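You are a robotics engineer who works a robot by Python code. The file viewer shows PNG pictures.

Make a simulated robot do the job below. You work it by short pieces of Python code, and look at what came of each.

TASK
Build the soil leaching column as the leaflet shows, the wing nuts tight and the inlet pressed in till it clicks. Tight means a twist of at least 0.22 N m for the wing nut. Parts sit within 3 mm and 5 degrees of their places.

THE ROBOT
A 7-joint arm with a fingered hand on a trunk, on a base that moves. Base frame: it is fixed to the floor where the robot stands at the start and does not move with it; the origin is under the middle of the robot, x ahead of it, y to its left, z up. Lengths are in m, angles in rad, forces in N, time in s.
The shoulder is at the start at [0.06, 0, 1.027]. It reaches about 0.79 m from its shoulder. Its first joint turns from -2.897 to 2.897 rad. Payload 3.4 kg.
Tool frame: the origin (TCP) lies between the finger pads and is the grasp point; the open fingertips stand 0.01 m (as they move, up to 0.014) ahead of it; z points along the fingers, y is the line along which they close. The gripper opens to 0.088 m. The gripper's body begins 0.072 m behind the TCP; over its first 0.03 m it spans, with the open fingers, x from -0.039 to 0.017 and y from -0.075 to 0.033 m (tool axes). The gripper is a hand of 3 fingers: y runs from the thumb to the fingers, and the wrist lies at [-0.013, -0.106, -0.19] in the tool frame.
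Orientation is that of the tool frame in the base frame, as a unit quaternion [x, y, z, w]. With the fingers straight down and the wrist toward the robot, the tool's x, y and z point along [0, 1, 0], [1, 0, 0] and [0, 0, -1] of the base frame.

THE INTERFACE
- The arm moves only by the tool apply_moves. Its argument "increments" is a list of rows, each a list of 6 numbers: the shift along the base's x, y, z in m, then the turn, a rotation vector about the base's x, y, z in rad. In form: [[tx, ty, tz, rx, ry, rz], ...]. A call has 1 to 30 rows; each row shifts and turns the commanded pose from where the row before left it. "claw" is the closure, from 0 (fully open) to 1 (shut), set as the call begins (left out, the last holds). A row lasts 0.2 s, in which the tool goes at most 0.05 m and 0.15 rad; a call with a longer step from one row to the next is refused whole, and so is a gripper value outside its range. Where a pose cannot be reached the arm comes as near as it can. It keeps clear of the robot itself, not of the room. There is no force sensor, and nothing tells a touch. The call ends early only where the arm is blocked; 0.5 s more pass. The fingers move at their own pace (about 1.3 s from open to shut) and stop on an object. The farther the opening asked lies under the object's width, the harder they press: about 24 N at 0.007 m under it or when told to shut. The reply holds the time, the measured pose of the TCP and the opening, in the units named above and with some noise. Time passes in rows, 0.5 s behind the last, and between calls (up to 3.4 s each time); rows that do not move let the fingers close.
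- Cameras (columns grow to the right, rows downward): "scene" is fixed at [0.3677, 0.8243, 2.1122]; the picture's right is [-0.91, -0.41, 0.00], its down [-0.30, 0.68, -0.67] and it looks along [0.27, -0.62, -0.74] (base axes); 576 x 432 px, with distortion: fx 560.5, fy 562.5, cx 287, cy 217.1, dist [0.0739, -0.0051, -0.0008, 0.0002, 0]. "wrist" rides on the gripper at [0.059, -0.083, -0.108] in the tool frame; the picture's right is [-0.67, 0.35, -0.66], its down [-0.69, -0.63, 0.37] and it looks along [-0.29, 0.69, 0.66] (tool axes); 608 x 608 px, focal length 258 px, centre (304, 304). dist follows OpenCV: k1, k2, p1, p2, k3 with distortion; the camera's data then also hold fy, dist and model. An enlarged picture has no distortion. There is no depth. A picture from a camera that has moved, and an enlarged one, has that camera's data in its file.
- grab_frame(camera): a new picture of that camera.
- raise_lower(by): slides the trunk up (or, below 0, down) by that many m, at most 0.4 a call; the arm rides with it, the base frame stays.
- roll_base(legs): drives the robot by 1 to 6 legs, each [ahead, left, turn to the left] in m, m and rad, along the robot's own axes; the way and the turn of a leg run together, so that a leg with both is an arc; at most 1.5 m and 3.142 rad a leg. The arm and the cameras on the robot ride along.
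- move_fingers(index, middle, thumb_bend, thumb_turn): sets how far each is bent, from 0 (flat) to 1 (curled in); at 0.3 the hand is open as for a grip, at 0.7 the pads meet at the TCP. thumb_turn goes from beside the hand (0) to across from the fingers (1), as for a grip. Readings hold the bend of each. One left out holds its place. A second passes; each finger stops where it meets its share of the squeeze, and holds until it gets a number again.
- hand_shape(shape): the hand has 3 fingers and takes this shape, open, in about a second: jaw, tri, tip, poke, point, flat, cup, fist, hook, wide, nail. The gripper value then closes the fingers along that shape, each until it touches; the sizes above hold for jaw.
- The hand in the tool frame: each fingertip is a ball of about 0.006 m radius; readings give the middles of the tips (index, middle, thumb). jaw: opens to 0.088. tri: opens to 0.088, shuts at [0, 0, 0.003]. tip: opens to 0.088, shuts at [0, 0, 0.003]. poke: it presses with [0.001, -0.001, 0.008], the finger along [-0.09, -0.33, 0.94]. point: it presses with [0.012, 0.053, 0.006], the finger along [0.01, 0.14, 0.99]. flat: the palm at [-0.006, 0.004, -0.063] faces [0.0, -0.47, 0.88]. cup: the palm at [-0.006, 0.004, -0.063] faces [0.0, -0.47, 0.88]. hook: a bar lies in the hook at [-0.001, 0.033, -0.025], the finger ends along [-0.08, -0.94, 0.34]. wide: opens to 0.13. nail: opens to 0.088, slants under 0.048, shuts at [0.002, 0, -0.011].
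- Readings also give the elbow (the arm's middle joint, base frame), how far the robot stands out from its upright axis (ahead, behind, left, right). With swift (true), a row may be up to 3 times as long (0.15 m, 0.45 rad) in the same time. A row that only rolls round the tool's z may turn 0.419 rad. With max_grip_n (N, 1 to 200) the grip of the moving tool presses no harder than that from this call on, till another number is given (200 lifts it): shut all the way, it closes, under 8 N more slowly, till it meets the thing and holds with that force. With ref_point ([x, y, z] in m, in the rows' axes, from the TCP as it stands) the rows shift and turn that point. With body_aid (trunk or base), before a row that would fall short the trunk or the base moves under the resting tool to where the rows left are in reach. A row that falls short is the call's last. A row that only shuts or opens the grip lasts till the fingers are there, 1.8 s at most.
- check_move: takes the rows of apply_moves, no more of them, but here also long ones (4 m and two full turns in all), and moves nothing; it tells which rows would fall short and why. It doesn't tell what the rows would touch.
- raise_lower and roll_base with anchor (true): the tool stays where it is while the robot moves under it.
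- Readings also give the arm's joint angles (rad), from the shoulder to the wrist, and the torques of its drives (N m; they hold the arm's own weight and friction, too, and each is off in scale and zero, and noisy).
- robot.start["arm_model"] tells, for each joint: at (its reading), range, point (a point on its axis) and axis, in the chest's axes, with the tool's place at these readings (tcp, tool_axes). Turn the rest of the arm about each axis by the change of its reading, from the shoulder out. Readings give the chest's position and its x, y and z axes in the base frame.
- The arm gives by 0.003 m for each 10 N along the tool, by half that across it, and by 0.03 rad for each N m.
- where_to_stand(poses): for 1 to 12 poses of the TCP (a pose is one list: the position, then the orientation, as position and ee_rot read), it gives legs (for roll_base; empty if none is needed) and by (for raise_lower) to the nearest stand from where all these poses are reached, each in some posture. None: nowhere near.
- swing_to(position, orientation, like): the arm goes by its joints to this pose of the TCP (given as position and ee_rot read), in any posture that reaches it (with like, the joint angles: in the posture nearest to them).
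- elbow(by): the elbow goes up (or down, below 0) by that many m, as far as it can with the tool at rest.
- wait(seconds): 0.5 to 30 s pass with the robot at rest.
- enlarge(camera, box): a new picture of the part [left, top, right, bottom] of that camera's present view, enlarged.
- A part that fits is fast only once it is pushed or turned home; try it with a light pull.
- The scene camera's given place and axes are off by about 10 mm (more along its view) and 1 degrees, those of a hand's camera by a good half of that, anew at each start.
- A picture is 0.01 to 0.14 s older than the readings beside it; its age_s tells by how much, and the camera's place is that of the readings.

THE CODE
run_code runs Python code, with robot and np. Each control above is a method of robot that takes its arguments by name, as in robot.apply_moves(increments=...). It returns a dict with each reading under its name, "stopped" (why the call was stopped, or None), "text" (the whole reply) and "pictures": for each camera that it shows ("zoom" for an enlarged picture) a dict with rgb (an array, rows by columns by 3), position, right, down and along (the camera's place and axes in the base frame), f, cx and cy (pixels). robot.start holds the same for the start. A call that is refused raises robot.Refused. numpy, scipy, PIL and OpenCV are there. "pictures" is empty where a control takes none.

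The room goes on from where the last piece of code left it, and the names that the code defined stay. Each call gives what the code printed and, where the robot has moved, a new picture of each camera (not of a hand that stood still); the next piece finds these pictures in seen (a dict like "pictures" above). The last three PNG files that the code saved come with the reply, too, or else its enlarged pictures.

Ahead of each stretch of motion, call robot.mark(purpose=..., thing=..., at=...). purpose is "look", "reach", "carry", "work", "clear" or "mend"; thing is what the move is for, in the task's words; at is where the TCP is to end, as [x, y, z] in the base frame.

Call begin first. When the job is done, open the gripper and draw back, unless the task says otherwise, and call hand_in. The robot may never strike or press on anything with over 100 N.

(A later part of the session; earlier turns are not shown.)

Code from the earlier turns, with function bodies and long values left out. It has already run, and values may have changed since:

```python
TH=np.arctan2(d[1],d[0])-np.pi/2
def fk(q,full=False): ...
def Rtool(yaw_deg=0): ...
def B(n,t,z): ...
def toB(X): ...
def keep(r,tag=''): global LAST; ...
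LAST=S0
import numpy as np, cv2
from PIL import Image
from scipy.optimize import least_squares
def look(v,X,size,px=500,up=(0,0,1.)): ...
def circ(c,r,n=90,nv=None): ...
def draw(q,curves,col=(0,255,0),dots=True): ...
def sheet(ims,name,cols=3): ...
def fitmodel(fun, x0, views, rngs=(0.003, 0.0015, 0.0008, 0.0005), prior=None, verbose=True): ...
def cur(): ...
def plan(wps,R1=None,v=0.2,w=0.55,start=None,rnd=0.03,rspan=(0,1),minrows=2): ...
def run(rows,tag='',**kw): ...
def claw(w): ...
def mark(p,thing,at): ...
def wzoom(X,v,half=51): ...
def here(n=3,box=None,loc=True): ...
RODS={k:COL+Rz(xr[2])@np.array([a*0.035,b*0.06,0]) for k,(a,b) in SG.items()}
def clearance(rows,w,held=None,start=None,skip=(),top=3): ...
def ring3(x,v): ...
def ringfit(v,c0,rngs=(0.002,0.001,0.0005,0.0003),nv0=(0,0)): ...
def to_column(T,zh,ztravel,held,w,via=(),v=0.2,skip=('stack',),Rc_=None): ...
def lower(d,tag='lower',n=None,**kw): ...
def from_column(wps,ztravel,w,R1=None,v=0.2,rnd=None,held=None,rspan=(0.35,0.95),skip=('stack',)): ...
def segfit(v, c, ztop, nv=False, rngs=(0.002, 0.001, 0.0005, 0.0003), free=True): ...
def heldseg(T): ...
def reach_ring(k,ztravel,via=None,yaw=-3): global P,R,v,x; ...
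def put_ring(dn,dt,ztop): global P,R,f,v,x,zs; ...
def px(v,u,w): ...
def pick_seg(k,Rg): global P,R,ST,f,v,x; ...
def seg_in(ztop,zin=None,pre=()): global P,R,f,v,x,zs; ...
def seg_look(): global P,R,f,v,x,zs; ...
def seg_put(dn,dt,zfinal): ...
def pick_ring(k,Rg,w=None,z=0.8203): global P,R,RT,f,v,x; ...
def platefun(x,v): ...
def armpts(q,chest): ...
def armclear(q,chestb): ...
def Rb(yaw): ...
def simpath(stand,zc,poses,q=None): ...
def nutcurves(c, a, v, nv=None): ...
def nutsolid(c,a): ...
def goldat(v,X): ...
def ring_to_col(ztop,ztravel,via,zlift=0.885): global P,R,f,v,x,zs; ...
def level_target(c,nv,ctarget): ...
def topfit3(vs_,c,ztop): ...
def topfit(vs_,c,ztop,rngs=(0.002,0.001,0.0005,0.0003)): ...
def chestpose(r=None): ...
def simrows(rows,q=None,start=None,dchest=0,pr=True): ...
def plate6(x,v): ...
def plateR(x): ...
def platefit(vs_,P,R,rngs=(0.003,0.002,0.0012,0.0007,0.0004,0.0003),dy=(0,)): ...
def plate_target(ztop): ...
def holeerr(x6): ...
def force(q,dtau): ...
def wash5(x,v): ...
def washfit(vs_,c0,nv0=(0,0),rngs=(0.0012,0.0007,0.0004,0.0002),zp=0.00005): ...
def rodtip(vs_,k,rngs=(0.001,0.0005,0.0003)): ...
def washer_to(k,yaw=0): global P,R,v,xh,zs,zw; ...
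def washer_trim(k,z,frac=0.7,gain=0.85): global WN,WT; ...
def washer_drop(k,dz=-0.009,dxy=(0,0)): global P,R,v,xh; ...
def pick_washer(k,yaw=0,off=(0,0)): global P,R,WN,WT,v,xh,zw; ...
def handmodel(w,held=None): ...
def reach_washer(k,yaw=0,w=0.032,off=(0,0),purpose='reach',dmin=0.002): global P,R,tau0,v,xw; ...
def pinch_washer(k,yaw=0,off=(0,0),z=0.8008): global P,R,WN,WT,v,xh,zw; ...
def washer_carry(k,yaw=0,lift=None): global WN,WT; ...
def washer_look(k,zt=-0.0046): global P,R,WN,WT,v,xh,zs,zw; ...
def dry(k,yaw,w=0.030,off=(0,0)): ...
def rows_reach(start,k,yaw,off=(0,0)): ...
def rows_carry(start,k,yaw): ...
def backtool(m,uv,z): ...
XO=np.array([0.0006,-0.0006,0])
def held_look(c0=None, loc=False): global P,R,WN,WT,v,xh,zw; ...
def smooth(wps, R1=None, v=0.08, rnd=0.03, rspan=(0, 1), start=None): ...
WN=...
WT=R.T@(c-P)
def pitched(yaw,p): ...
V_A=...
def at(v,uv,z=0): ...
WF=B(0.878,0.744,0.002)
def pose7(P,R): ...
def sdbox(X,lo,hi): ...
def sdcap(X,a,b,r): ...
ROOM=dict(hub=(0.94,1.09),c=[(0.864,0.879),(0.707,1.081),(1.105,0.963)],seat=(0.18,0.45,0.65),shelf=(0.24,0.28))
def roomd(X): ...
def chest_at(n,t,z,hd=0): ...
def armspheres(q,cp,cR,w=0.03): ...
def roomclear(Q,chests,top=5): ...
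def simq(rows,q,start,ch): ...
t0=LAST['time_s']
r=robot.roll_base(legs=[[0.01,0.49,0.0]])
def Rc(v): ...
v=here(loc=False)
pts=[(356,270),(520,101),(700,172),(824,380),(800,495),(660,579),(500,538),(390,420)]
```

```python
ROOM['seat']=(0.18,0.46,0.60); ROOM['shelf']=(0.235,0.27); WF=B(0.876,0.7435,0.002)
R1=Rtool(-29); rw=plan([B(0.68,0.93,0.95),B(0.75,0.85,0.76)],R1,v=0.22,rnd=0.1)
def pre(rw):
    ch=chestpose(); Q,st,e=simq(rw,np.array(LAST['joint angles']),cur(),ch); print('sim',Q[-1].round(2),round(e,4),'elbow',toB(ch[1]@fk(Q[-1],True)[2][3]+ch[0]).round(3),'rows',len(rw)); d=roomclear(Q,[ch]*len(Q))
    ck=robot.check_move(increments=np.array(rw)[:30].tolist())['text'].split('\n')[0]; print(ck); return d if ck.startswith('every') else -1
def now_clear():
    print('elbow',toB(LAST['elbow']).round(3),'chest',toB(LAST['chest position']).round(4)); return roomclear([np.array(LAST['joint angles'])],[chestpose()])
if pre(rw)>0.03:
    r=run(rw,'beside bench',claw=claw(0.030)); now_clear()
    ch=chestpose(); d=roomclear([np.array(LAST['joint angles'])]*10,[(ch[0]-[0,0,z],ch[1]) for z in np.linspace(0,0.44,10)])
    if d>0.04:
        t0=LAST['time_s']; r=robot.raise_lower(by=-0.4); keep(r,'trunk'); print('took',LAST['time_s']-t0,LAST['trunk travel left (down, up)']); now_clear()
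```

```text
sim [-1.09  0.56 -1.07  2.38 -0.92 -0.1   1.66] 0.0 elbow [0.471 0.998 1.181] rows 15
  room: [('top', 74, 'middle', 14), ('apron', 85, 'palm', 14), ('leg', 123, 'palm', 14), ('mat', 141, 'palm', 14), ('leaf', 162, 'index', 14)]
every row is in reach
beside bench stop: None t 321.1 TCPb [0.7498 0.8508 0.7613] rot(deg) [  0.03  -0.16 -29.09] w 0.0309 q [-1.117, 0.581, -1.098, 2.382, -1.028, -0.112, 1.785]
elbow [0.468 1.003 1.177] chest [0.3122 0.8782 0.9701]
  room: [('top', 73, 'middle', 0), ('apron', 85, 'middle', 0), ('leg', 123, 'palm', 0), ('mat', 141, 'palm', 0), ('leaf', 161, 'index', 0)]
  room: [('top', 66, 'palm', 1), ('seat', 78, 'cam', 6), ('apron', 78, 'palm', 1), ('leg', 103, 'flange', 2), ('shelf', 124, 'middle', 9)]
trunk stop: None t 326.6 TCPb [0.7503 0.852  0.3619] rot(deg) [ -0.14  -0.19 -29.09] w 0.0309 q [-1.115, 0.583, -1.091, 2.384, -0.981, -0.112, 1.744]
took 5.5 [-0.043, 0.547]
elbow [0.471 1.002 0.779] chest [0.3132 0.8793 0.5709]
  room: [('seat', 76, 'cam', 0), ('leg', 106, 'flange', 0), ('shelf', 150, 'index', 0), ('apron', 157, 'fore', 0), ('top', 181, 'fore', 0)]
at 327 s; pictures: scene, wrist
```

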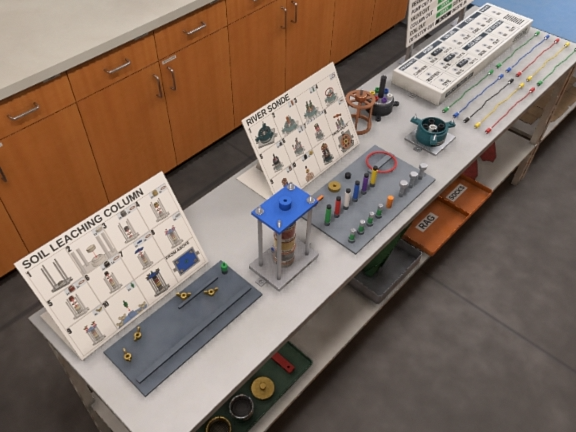

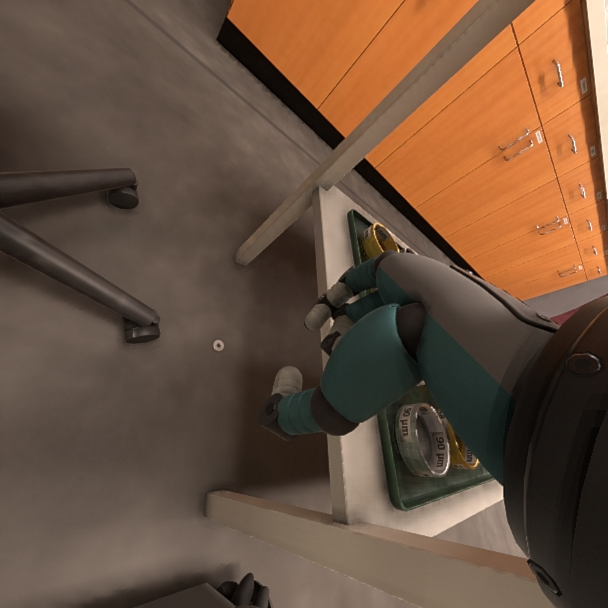

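```python
r=robot.raise_lower(by=-0.04); keep(r,'trunk')
v=here(loc=False); V_C=v; zw=wzoom(WF,v)
xw=fitmodel(lambda x,v:wash5(np.r_[x,0.0018,0,0],v),WF[:2],[zw],rngs=(0.004,0.003,0.0015,0.001,0.0005)); print(toB(np.r_[xw,0]))
q_=look(v,B(0.86,0.80,0.03),0.3,700)
def ring(c,r,z): return circ(B(c[0],c[1],z),r,24)
sheet([draw(look(zw,WF,0.08,400),[c_[0][::6] for c_ in wash5(np.r_[xw,0.0018,0,0],zw)]),draw(q_,[ring(ROOM['c'][0],0.034,0.03),B(0.864,0.879,0.089)[None],np.array([B(n,0.724,0.27) for n in np.arange(0.65,1.1,0.01)])])],'a1')
Image.fromarray(draw(v,[np.array([B(n,0.724,z) for n in np.arange(0.65,1.1,0.005) for z in (0.27,0.235)]),np.array([B(0.655,0.732,z) for z in np.arange(0,0.5,0.005)])])[300:1777,500:1500]).save('a2.png')
P,R=cur(); rw=plan([B(0.815,0.805,0.14),np.r_[xw,0.03]-R1@XO],R1,v=0.15,rnd=0.06); pre(rw)
```

```text
trunk stop: None t 327.6 TCPb [0.7504 0.8508 0.3229] rot(deg) [  0.03  -0.16 -29.09] w 0.0309 q [-1.11, 0.567, -1.086, 2.384, -0.965, -0.099, 1.716]
vision TCPb [0.7499 0.8524 0.3209] rot [ -0.02  -0.06 -29.18] reading-vision mm [ 0.5051 -1.649   2.0061]
torques [0.75, -6.4, -1.96, -3.54, 0.11, -0.14, 0.03] chest [0.3128 0.8797 0.531 ]
  fit n 190 inl 0.94 med mm 0.076
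[0.8751 0.7464 0.    ]
sim [-0.32  1.81 -0.77  1.14 -0.64 -0.27  1.81] 0.0 elbow [0.616 0.931 0.445] rows 14
  room: [('shelf', 14, 'wrist', 13), ('cast0', 51, 'cam', 13), ('leg', 72, 'wrist', 9), ('seat', 76, 'fore', 8), ('apron', 178, 'fore', 0)]
every row is in reach
at 328 s; pictures: scene, wrist, a1.png, a2.png
```

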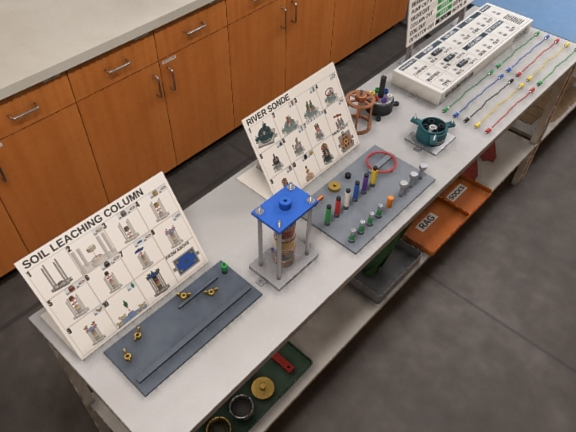

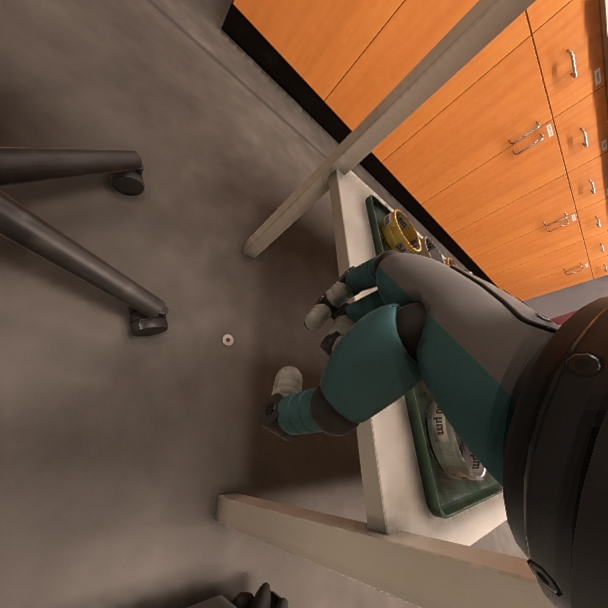

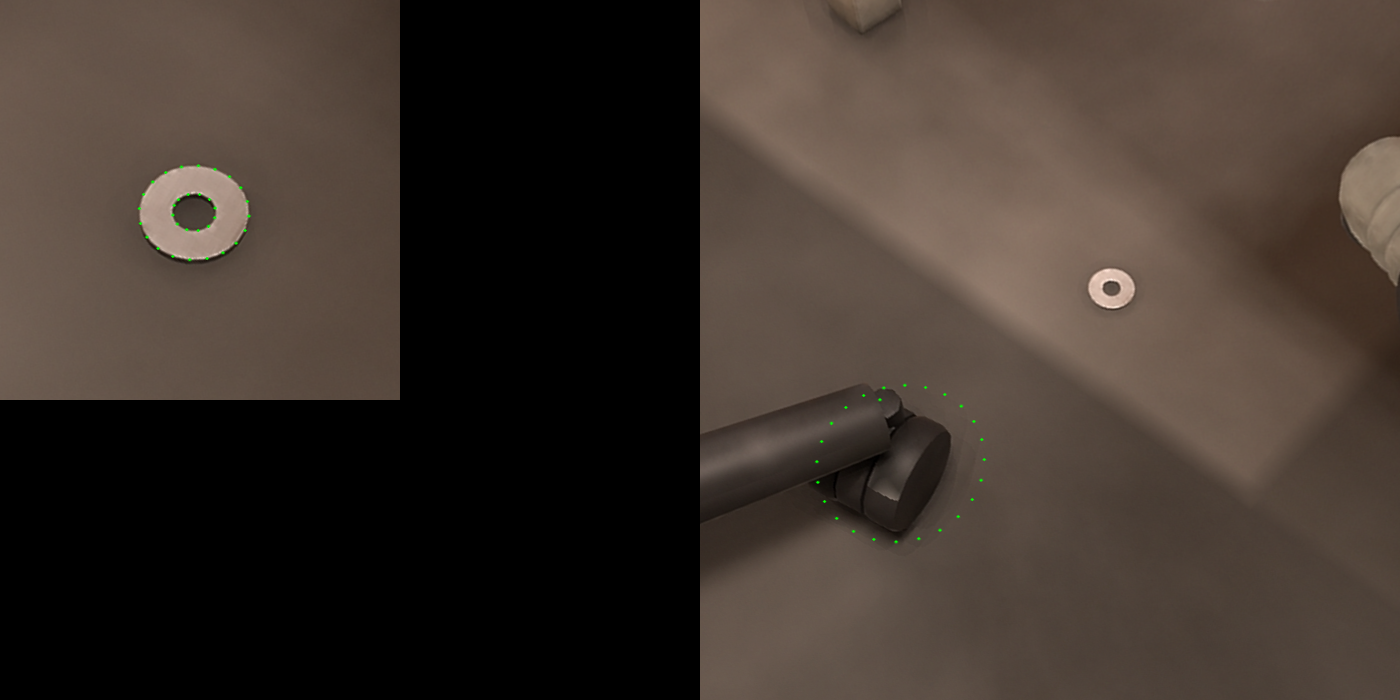

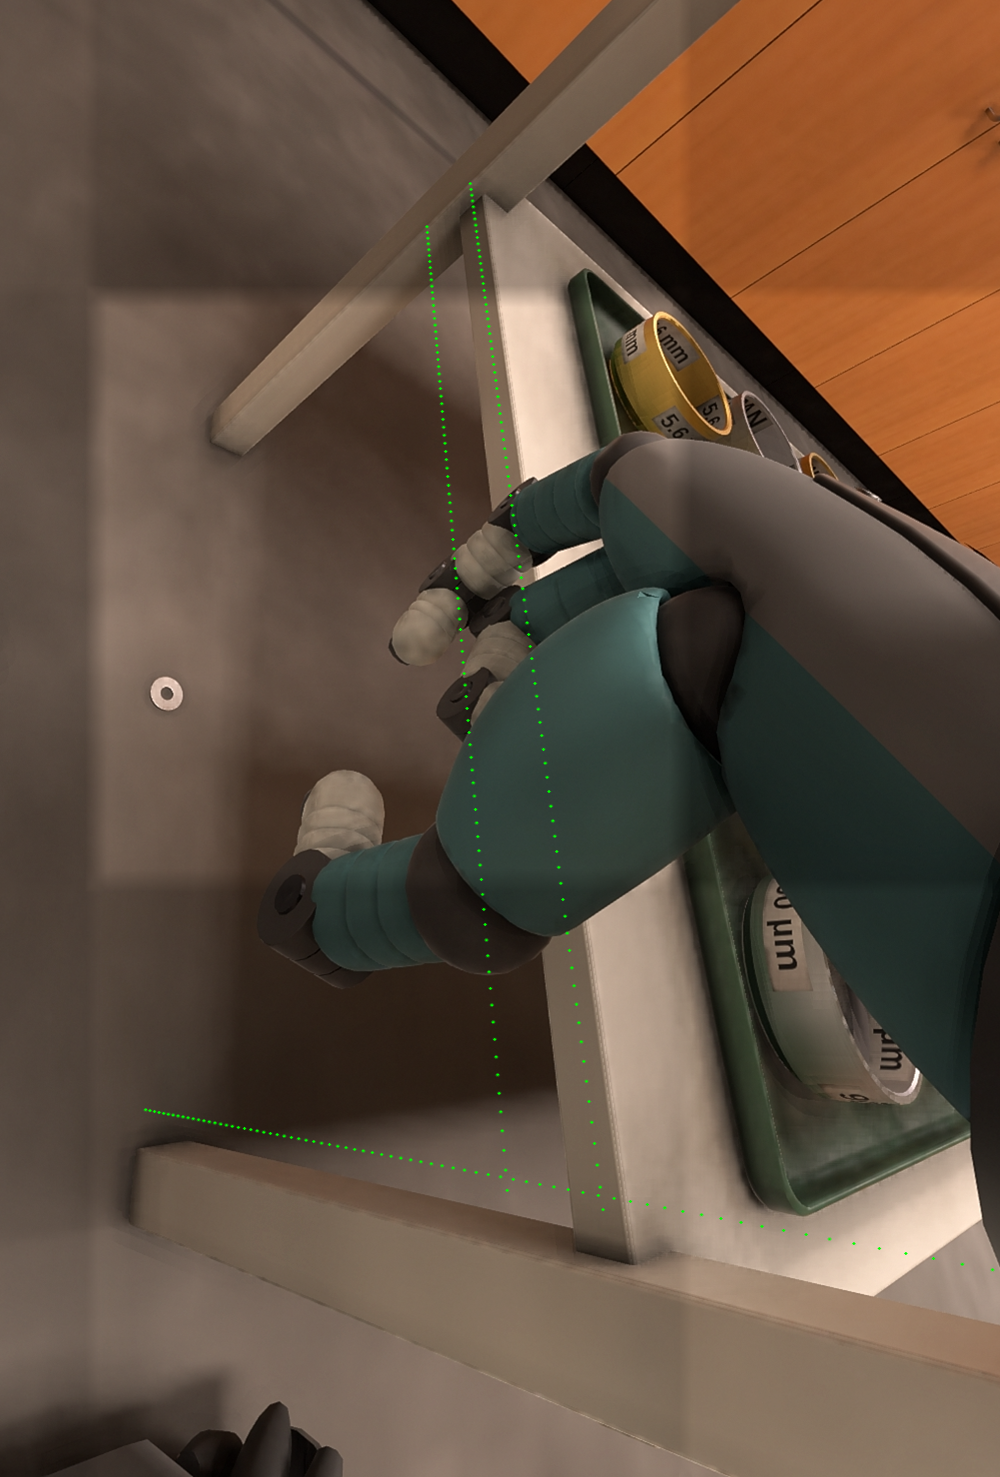

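```python
ROOM['shelf']=(0.25,0.277)
tg=np.r_[xw,0.022]-R1@XO; rw=plan([B(0.815,0.805,0.13),tg],R1,v=0.15,rnd=0.06)
if pre(rw)>0.01:
    mark('reach','washer',np.r_[tg[:2],0.0]); r=run(np.r_[rw,np.zeros((1,6))],'hover floor'); now_clear(); tau0=np.array(r['joint torques']); print(r['fingertips'])
    v=here(loc=False); P,R=cur(); zw=wzoom(np.r_[xw,0.002],v)
    xh=washfit([zw],np.r_[xw,0.0018],rngs=(0.004,0.003,0.002,0.001,0.0005,0.0003),zp=0.003); print(toB(xh[:3]),xh[3:])
    x2=fitmodel(lambda x,v:wash5(np.r_[x,0.0018,0,0],v),xh[:2],[zw],rngs=(0.002,0.001,0.0005,0.0003)); print(toB(np.r_[x2,0]))
    sheet([draw(look(zw,xh[:3],0.06,600),[c_[0][::6] for c_ in wash5(xh,zw)])],'a1')
```

```text
sim [-0.31  1.84 -0.77  1.1  -0.63 -0.25  1.81] 0.0 elbow [0.614 0.927 0.438] rows 14
  room: [('shelf', 24, 'wrist', 12), ('cast0', 44, 'cam', 13), ('leg', 72, 'wrist', 9), ('seat', 78, 'fore', 8), ('apron', 178, 'fore', 0)]
every row is in reach
hover floor stop: None t 331.6 TCPb [0.8744 0.7435 0.0211] rot(deg) [  0.12  -0.23 -29.19] w 0.0309 q [-0.3, 1.831, -0.759, 1.11, -0.609, -0.251, 1.775]
elbow [0.613 0.925 0.441] chest [0.313  0.8778 0.5301]
  room: [('shelf', 23, 'wrist', 0), ('cast0', 45, 'cam', 0), ('leg', 82, 'fore', 0), ('seat', 117, 'fore', 0), ('cast1', 206, 'cam', 0)]
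[[0.001, 0.0209, -0.0101], [-0.0075, -0.0025, -0.0398], [0.0008, -0.0228, -0.0127]]
vision TCPb [0.8754 0.7427 0.0201] rot [ -0.11  -0.12 -29.18] reading-vision mm [-1.017   0.8094  1.0202]
torques [-0.21, -13.23, -3.02, -0.82, 0.17, -0.1, 0.02] chest [0.313  0.8778 0.5301]
  fit n 178 inl 0.92 med mm 0.042
[0.8773 0.7426 0.0001] [ 0.0046 -0.0008]
  fit n 173 inl 0.74 med mm 0.111
[0.8767 0.7437 0.    ]
at 332 s; pictures: scene, wrist, a1.png
```

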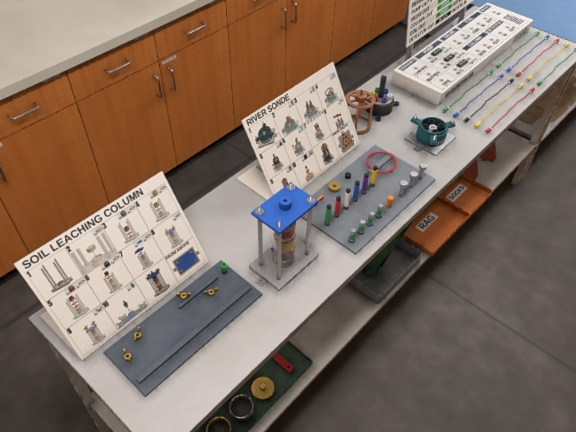

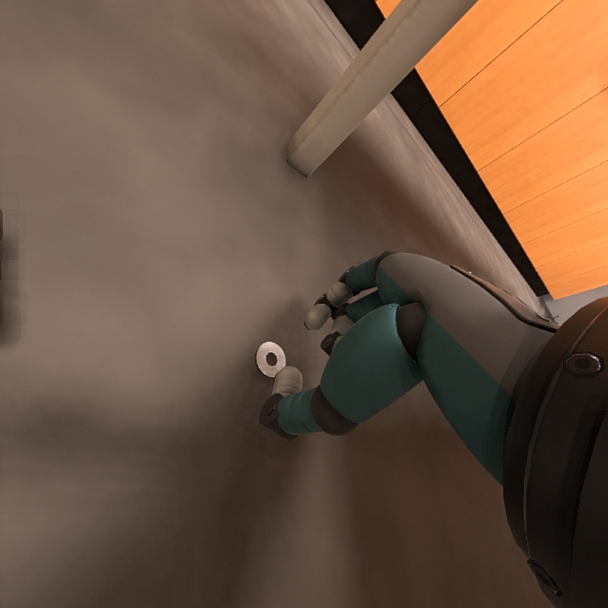

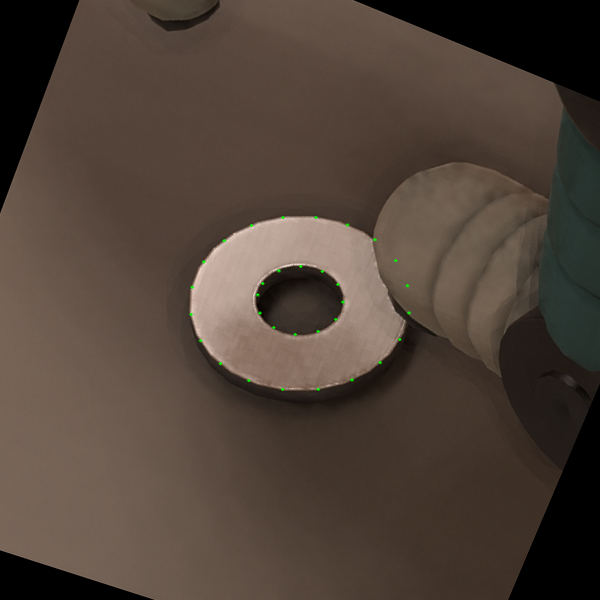

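```python
d=xh[:3]-zw['o']; cw=xh[:3]+d*(0.0006-xh[2])/d[2]; print(toB(cw))
XO=np.array([0.0003,-0.0003,0]); tg=np.r_[cw[:2],cw[2]-0.0035]-R1@XO
r=run(np.r_[plan([tg],R1,v=0.04),np.zeros((1,6))],'down',claw=claw(0.025)); print('F',force(r['joint angles'],np.array(r['joint torques'])-tau0),r['fingertips'])
def held_look(c0=None,loc=True,zp=0.0003):
    global v,P,R,xh,WT,WN,zw
    v=here(n=3 if loc else 1,loc=loc); P,R=cur(); zw=wzoom(P+R@[0,0,-0.006],v,40)
    nv=R@WN; xh=washfit([zw],P+R@WT if c0 is None else c0,nv[:2]/nv[2],rngs=(0.002,0.0012,0.0007,0.0004,0.0002),zp=zp)
    WT=R.T@(xh[:3]-P); WN=R.T@np.r_[xh[3:],1]; print('washer',toB(xh[:3]),'in tool mm',(WT*1000).round(2),'normal',WN.round(3),'w',LAST['width'])
    return look(zw,P+R@[0.002,0,-0.007],0.04,600,up=R@[0,0,-1.])['rgb']
WN=np.array([0,0,-1.]); HL=[held_look(cw,loc=False,zp=0.002)]; sheet(HL,'a1')
```

```text
[0.8771 0.7429 0.0006]
down stop: None t 333.0 TCPb [ 0.8764  0.7432 -0.0015] rot(deg) [ -0.14  -0.19 -28.58] w 0.0254 q [-0.251, 1.908, -0.752, 0.983, -0.6, -0.206, 1.763]
F [-4.0425  1.3417  4.7551] [[0.0018, 0.0178, -0.0096], [-0.0075, -0.0025, -0.0398], [0.0005, -0.0183, -0.0123]]
vision TCPb [ 0.8757  0.744  -0.002 ] rot [ -0.19  -0.03 -28.68] reading-vision mm [ 0.6837 -0.7395  0.5137]
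torques [0.84, -13.22, -2.5, -1.54, 0.03, 0.01, 0.03] chest [0.313  0.8778 0.5301]
  fit n 171 inl 1.0 med mm 0.037
washer [0.8764 0.7434 0.0005] in tool mm [-0.13  0.83 -2.5 ] normal [-0.009  0.002 -1.   ] w 0.0254
at 333 s; pictures: scene, wrist, a1.png
```

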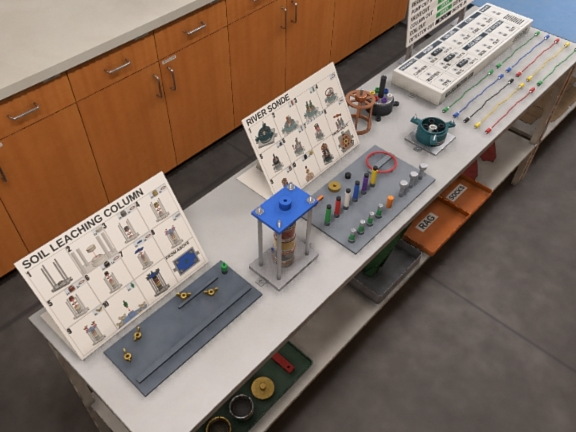

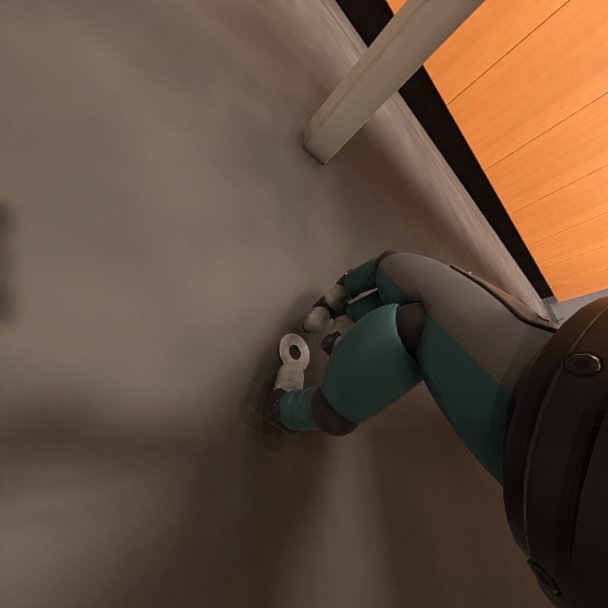

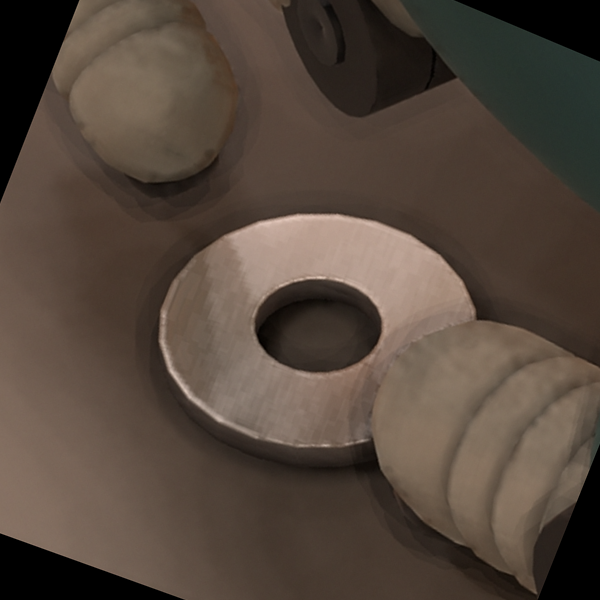

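```python
tau0=np.array(LAST['joint torques']); dy=R@[0,0.0005,0]
r=run([np.r_[dy+[0,0,-0.003],0,0,0],[0,0,-0.003,0,0,0],[0]*6],'floor'); print('F',force(r['joint angles'],np.array(r['joint torques'])-tau0),r['fingertips'])
r=run([[0]*6]*7,'close',claw=1.0,max_grip_n=5); print(r['fingertips'])
WT=np.array([0,0,-0.006]); HL=[held_look(loc=False,zp=0.001)]; sheet(HL,'a1')
```

```text
floor stop: None t 334.1 TCPb [ 0.8766  0.7436 -0.0054] rot(deg) [  0.16   0.03 -28.68] w 0.0262 q [-0.22, 1.916, -0.733, 0.941, -0.627, -0.188, 1.761]
F [ 2.9254 -2.8846  0.8348] [[0.0027, 0.0176, -0.0106], [-0.0075, -0.0025, -0.0398], [0.0005, -0.0183, -0.0123]]
close stop: None t 335.7 TCPb [ 0.877   0.7431 -0.005 ] rot(deg) [  0.23   0.12 -28.58] w 0.0183 q [-0.216, 1.916, -0.73, 0.939, -0.632, -0.187, 1.761]
[[0.0022, 0.0141, -0.0109], [-0.0066, -0.0034, -0.0448], [0.0024, -0.0148, -0.0119]]
vision TCPb [ 0.8783  0.7443 -0.0047] rot [  0.18   0.02 -28.62] reading-vision mm [-1.3663 -1.2511 -0.2615]
torques [-0.2, -10.47, -1.23, -0.46, -0.15, -0.22, -0.04] chest [0.3128 0.8778 0.5301]
  fit n 166 inl 0.95 med mm 0.043
washer [0.8794 0.7438 0.0017] in tool mm [ 0.05  1.15 -6.46] normal [ 0.006  0.001 -1.   ] w 0.0183
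at 336 s; pictures: scene, wrist, a1.png
```

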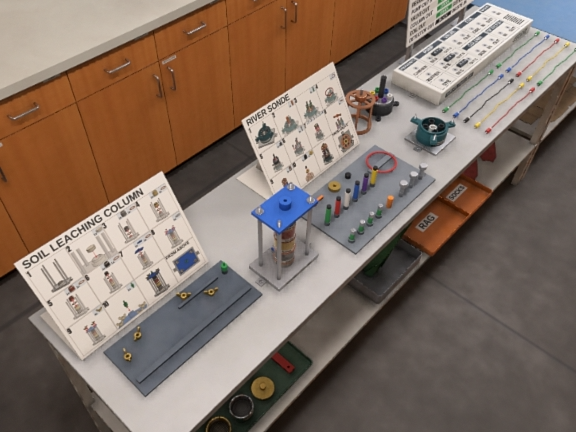

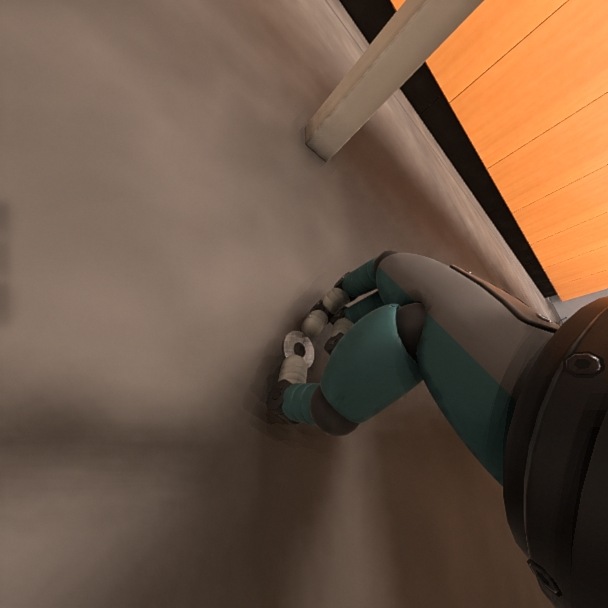

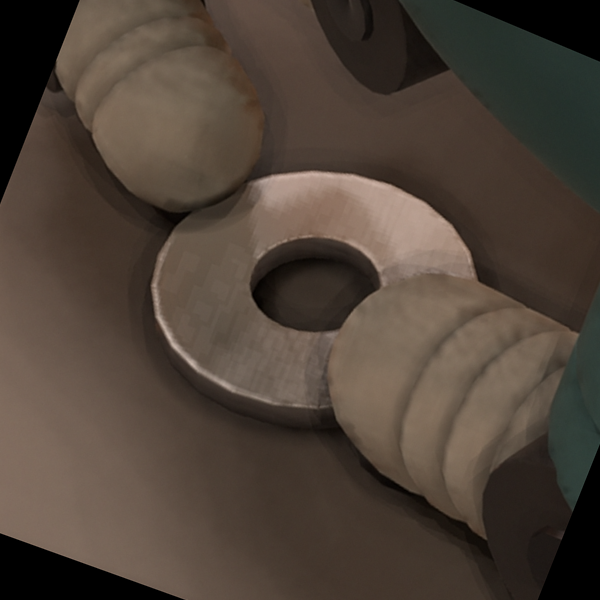

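```python
r=run([[0]*6]*5,'squeeze',claw=1.0,max_grip_n=9); print(r['fingertips'],r['bend'])
mark('carry','washer',RODS['NL']+[0,0,1.045])
r=run([[0,0,0.002,0,0,0],[0,0,0.003,0,0,0],[0,0,0.003,0,0,0],[0]*6],'lift',claw=1.0,max_grip_n=4); print(r['fingertips'],r['bend'])
HL.append(held_look(loc=False)); sheet(HL,'a1')
```

```text
squeeze stop: None t 336.8 TCPb [ 0.877   0.743  -0.0048] rot(deg) [  0.32   0.05 -28.58] w 0.0175 q [-0.218, 1.915, -0.73, 0.939, -0.63, -0.188, 1.761]
[[0.0022, 0.0141, -0.0109], [-0.0074, -0.0024, -0.0491], [0.0024, -0.0148, -0.0119]] [0.72, 1.0, 0.5, 1.0]
lift stop: None t 338.0 TCPb [0.8764 0.7439 0.0013] rot(deg) [  0.23   0.12 -28.58] w 0.016 q [-0.237, 1.888, -0.73, 0.988, -0.625, -0.206, 1.754]
[[0.0027, 0.0131, -0.0099], [-0.0072, -0.0028, -0.0481], [0.0014, -0.0147, -0.0107]] [0.72, 1.0, 0.5, 1.0]
vision TCPb [0.877  0.7447 0.0004] rot [  0.14   0.21 -28.64] reading-vision mm [-0.5995 -0.8003  0.921 ]
torques [0.16, -14.4, -2.62, -1.2, 0.09, -0.12, 0.03] chest [0.313  0.8778 0.5301]
  fit n 161 inl 0.94 med mm 0.051
washer [0.8777 0.7449 0.0058] in tool mm [ 0.45  0.51 -5.43] normal [ 0.061  0.002 -1.   ] w 0.016
at 338 s; pictures: scene, wrist, a1.png
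```

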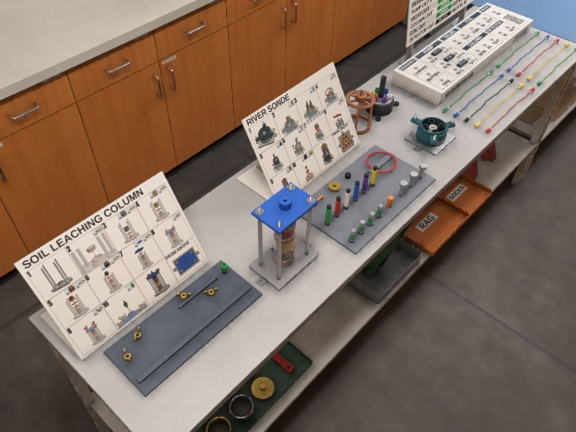

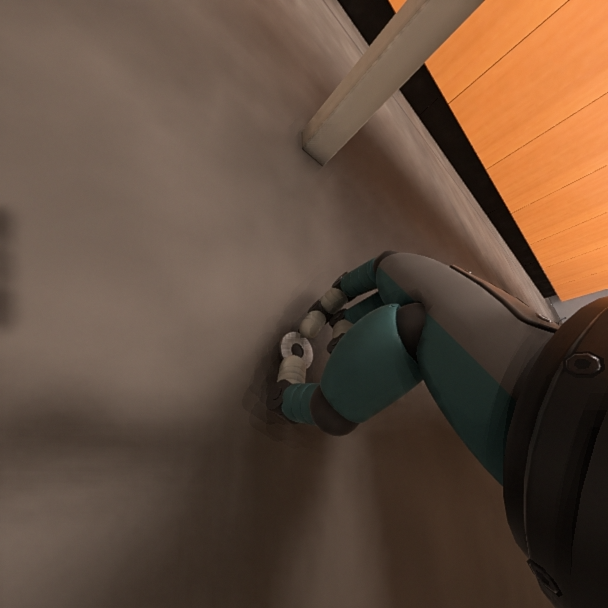

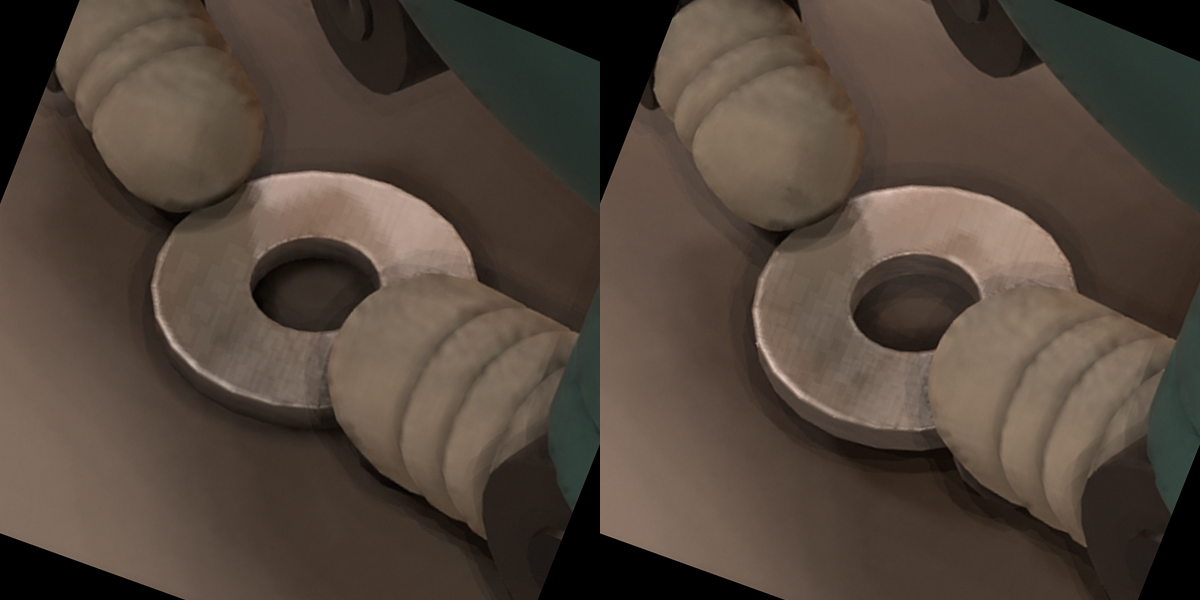

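```python
rw=smooth([P+B(-0.005,0.004,0.02),B(0.815,0.805,0.07),B(0.77,0.84,0.17)],v=0.07,rnd=[0.015,0.05])
if pre(rw)>0.01:
    r=run(rw,'out'); now_clear(); HL=HL[-1:]; HL.append(held_look(loc=False)); sheet(HL,'a1')
```

```text
sim [-0.94  1.31 -0.84  2.11 -0.47 -0.46  1.7 ] 0.0 elbow [0.548 1.067 0.577] rows 20
  room: [('shelf', 29, 'wrist', 2), ('cast0', 30, 'cam', 0), ('leg', 71, 'wrist', 6), ('seat', 90, 'fore', 11), ('cast1', 172, 'cam', 9)]
every row is in reach
out stop: None t 342.4 TCPb [0.7694 0.8398 0.1705] rot(deg) [  0.23   0.12 -28.58] w 0.0159 q [-0.962, 1.326, -0.866, 2.121, -0.501, -0.475, 1.758]
elbow [0.547 1.073 0.572] chest [0.3135 0.8778 0.5289]
  room: [('shelf', 75, 'palm', 0), ('leg', 96, 'wrist', 0), ('seat', 107, 'fore', 0), ('cast0', 115, 'index', 0), ('cast1', 216, 'cam', 0)]
vision TCPb [0.7685 0.8401 0.1692] rot [  0.04   0.25 -28.65] reading-vision mm [ 0.8271 -0.3121  1.3248]
torques [-0.06, -10.69, -3.45, 0.52, 0.12, -0.01, 0.05] chest [0.3135 0.8778 0.5289]
  fit n 157 inl 0.79 med mm 0.05
washer [0.7694 0.8395 0.1737] in tool mm [-0.05  1.06 -4.53] normal [ 0.151  0.004 -1.   ] w 0.0159
at 342 s; pictures: scene, wrist, a1.png
```

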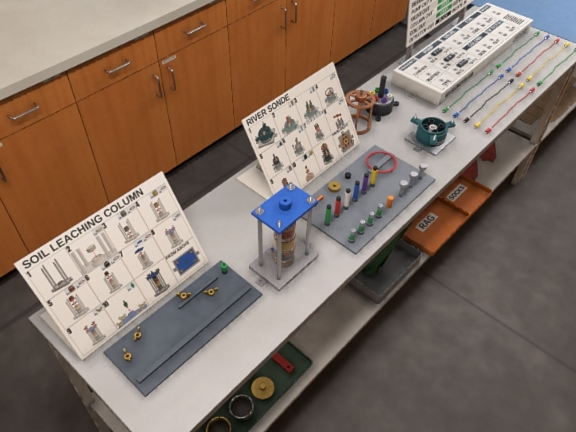

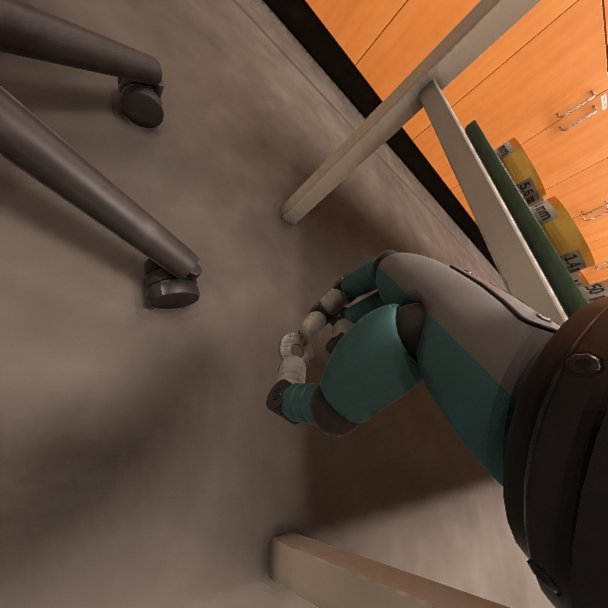

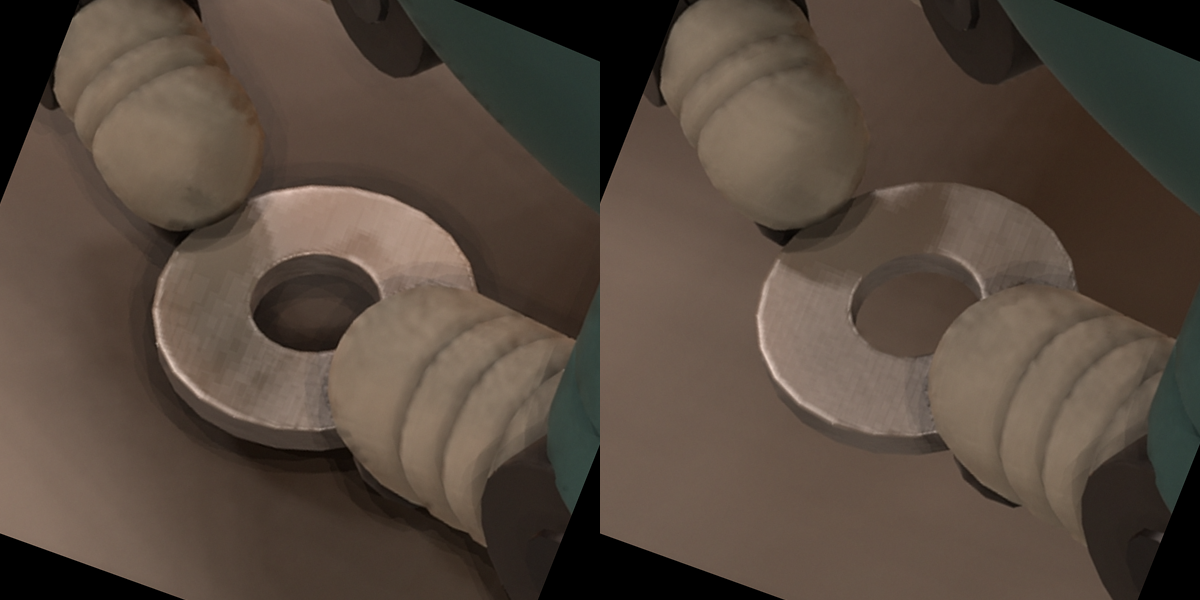

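```python
ch=chestpose(); d=roomclear([np.array(LAST['joint angles'])]*12,[(ch[0]+[0,0,z],ch[1]) for z in np.linspace(0,0.44,12)])
if d>0.03:
    r=robot.raise_lower(by=0.4); keep(r,'trunk'); now_clear(); HL=HL[-1:]; HL.append(held_look(loc=False)); sheet(HL,'a1')
```

```text
room: [('apron', 67, 'palm', 11), ('seat', 68, 'cam', 5), ('shelf', 75, 'palm', 0), ('top', 79, 'flange', 11), ('leg', 96, 'wrist', 0)]
trunk stop: None t 348.2 TCPb [0.7689 0.8411 0.5689] rot(deg) [  0.23   0.12 -28.58] w 0.0164 q [-0.963, 1.326, -0.867, 2.122, -0.506, -0.476, 1.761]
elbow [0.545 1.071 0.971] chest [0.3142 0.8794 0.9282]
  room: [('apron', 76, 'palm', 0), ('top', 85, 'wrist', 0), ('leg', 97, 'wrist', 0), ('seat', 103, 'cam', 0), ('mat', 172, 'wrist', 0)]
vision TCPb [0.7683 0.8404 0.5697] rot [  0.09   0.21 -28.68] reading-vision mm [ 0.622   0.7451 -0.7519]
torques [-0.23, -10.68, -3.68, 0.6, 0.11, 0.01, 0.05] chest [0.3142 0.8794 0.9282]
  fit n 154 inl 0.8 med mm 0.035
washer [0.7689 0.8403 0.5745] in tool mm [ 0.23  0.55 -4.88] normal [ 0.149 -0.05  -1.   ] w 0.0164
at 348 s; pictures: scene, wrist, a1.png
```

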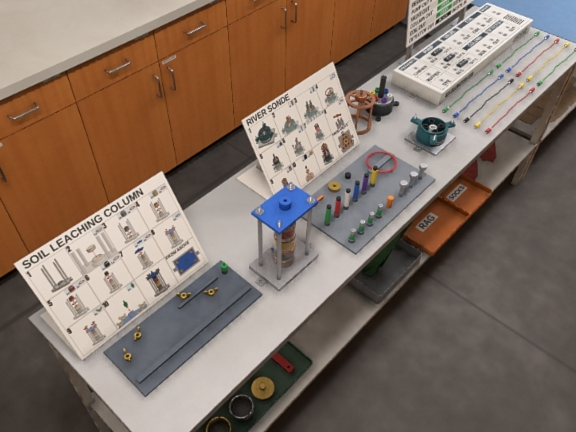

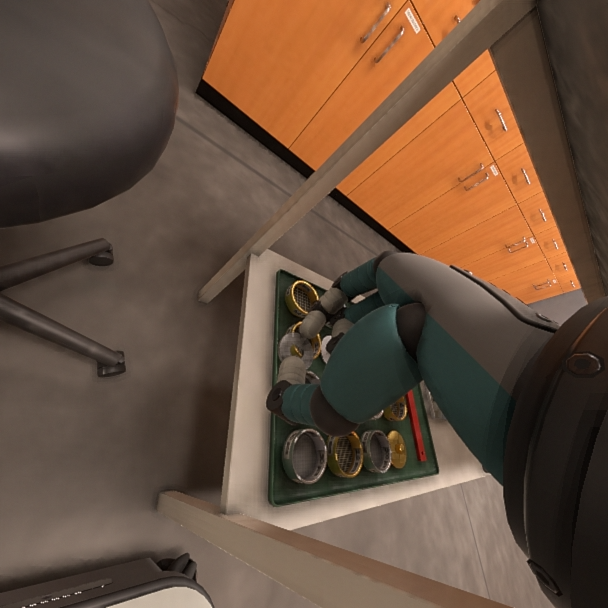

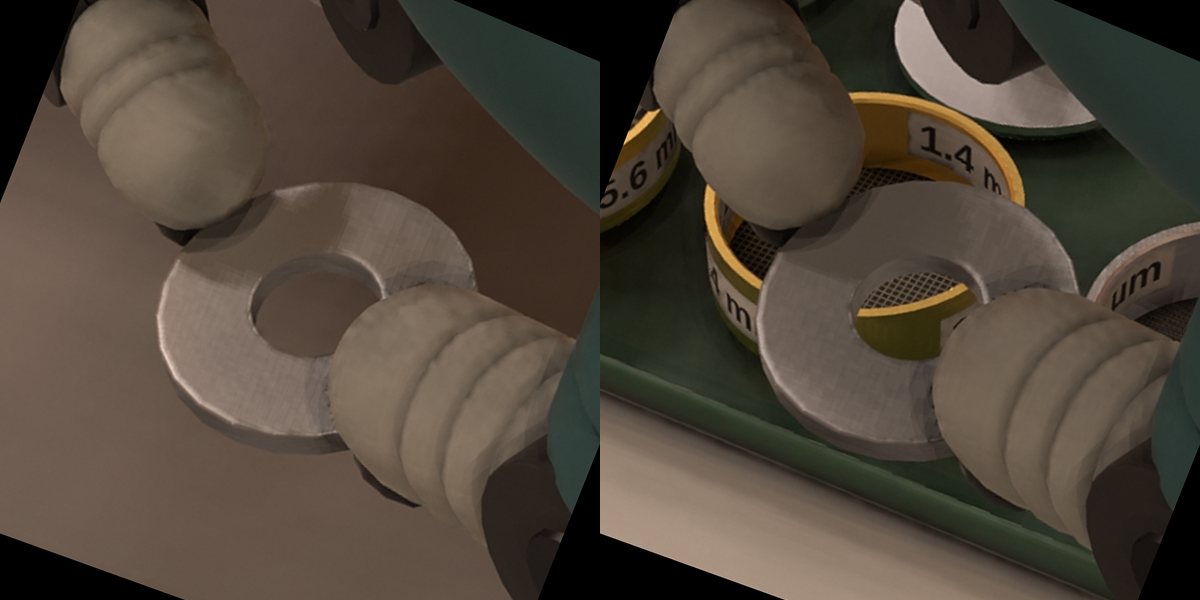

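```python
R2=Rtool(-35)
rw=smooth([B(0.765,0.835,0.845),B(0.775,0.62,0.848),B(0.81,0.505,0.835),B(0.81,0.505,0.812)],R2,v=0.085,rnd=[0.04,0.05,0.012],rspan=(0.3,0.9))
ch=chestpose(); Q,st,e=simq(rw,np.array(LAST['joint angles']),cur(),ch); print(Q[::3].round(2)); print(np.abs(np.diff(Q,axis=0)).max(0).round(3),e,len(rw)); roomclear(Q[:-8],[ch]*len(Q)); clearance(rw,0.02,top=4)
print(robot.check_move(increments=np.r_[rw[:20],rw[20:40:2]+rw[21:41:2] if len(rw)>40 else rw[20:30]].tolist())['text'][:100])
```

```text
[[-0.97  1.31 -0.87  2.14 -0.51 -0.48  1.76]
 [-0.98  1.16 -0.93  2.21 -0.63 -0.44  1.76]
 [-1.    0.93 -1.    2.28 -0.82 -0.34  1.76]
 [-0.99  0.62 -1.03  2.32 -1.07 -0.15  1.79]
 [-0.64  0.21 -0.66  2.32 -1.12  0.2   1.58]
 [-0.55  0.03 -0.55  2.29 -0.86  0.38  1.25]
 [-0.51 -0.04 -0.6   2.23 -0.7   0.43  0.99]
 [-0.44  0.01 -0.7   2.19 -0.48  0.36  0.68]
 [-0.31  0.09 -0.73  2.11 -0.11  0.33  0.25]
 [-0.08  0.19 -0.63  2.01  0.23  0.35 -0.14]
 [ 0.14  0.3  -0.54  1.86  0.44  0.4  -0.38]
 [ 0.3   0.45 -0.47  1.68  0.56  0.46 -0.49]
 [ 0.43  0.61 -0.43  1.45  0.62  0.55 -0.55]
 [ 0.47  0.66 -0.39  1.44  0.66  0.5  -0.6 ]]
[0.161 0.164 0.173 0.081 0.132 0.142 0.151] 4.684159170288991e-16 40
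  room: [('mat', 18, 'thumb', 31), ('top', 48, 'thumb', 31), ('apron', 48, 'thumb', 31), ('leg', 94, 'thumb', 23), ('seat', 107, 'cam', 0)]
clear: [('bar33', 31, 'index', 39), ('n4w3', 33, 'index', 28), ('bar32', 34, 'index', 39), ('n4w2', 36, 'index', 28)] rows 40
every row is in reach
fingertips at the last pose, as now bent (base frame): [[0.943, 0.342, 0.858],
at 348 s; pictures: scene, wrist
```

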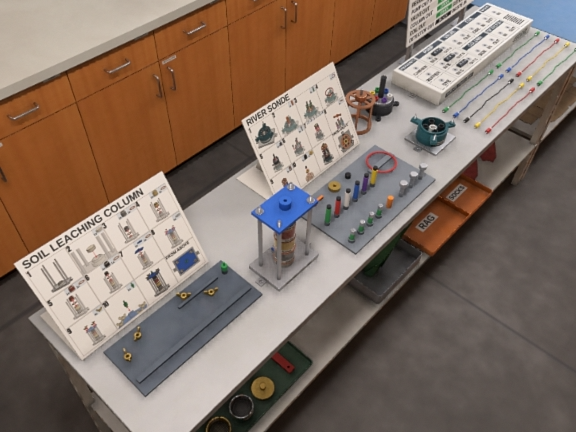

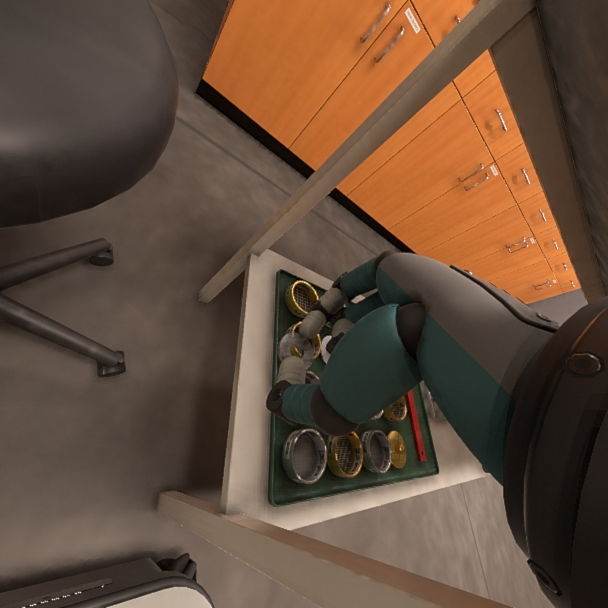

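```python
rw=smooth([B(0.765,0.832,0.842),B(0.785,0.61,0.842)],R2,v=0.093,rnd=0.05,rspan=(0.3,1)); print(len(rw)); clearance(rw,0.02,top=3)
if pre(rw)>0.01 and len(rw)<=30:
    r=run(rw,'over mat'); print(r['fingertips']); now_clear(); HL=HL[-1:]; HL.append(held_look(loc=True)); sheet(HL,'a1')
```

```text
30
clear: [('n4w3', 25, 'index', 25), ('n4w2', 27, 'index', 25), ('n4', 39, 'index', 26)] rows 30
sim [ 0.19  0.3  -0.46  1.86  0.34  0.37 -0.26] 0.0 elbow [0.476 0.842 1.168] rows 30
  room: [('mat', 16, 'thumb', 29), ('top', 46, 'thumb', 29), ('apron', 46, 'thumb', 29), ('leg', 95, 'thumb', 21), ('seat', 107, 'cam', 0)]
every row is in reach
over mat stop: None t 354.5 TCPb [0.7851 0.609  0.8424] rot(deg) [  0.05  -0.33 -35.03] w 0.0158 q [0.18, 0.309, -0.468, 1.859, 0.361, 0.372, -0.274]
[[0.0021, 0.0124, -0.0107], [-0.0079, -0.003, -0.0472], [0.0022, -0.0155, -0.0113]]
elbow [0.476 0.844 1.169] chest [0.3137 0.8782 0.9287]
  room: [('mat', 16, 'thumb', 0), ('top', 46, 'thumb', 0), ('apron', 46, 'thumb', 0), ('leaf', 106, 'index', 0), ('leg', 119, 'thumb', 0)]
loc: lms 197 edge pts 7 med 0.61 dev mm [0.5913 1.1557 0.9621] mrad [ 2.1564 -0.0434 -1.4915]
vision TCPb [0.7867 0.6107 0.8433] rot [  0.    -0.27 -34.99] reading-vision mm [-1.6159 -1.7919 -0.8583]
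torques [0.9, -10.35, -0.78, -5.91, 0.11, -0.55, 0.0] chest [0.3137 0.8782 0.9287]
  fit n 162 inl 0.86 med mm 0.042
washer [0.788  0.6105 0.8472] in tool mm [ 0.53  1.18 -3.91] normal [ 0.311 -0.033 -1.   ] w 0.0158
at 355 s; pictures: scene, wrist, a1.png
```

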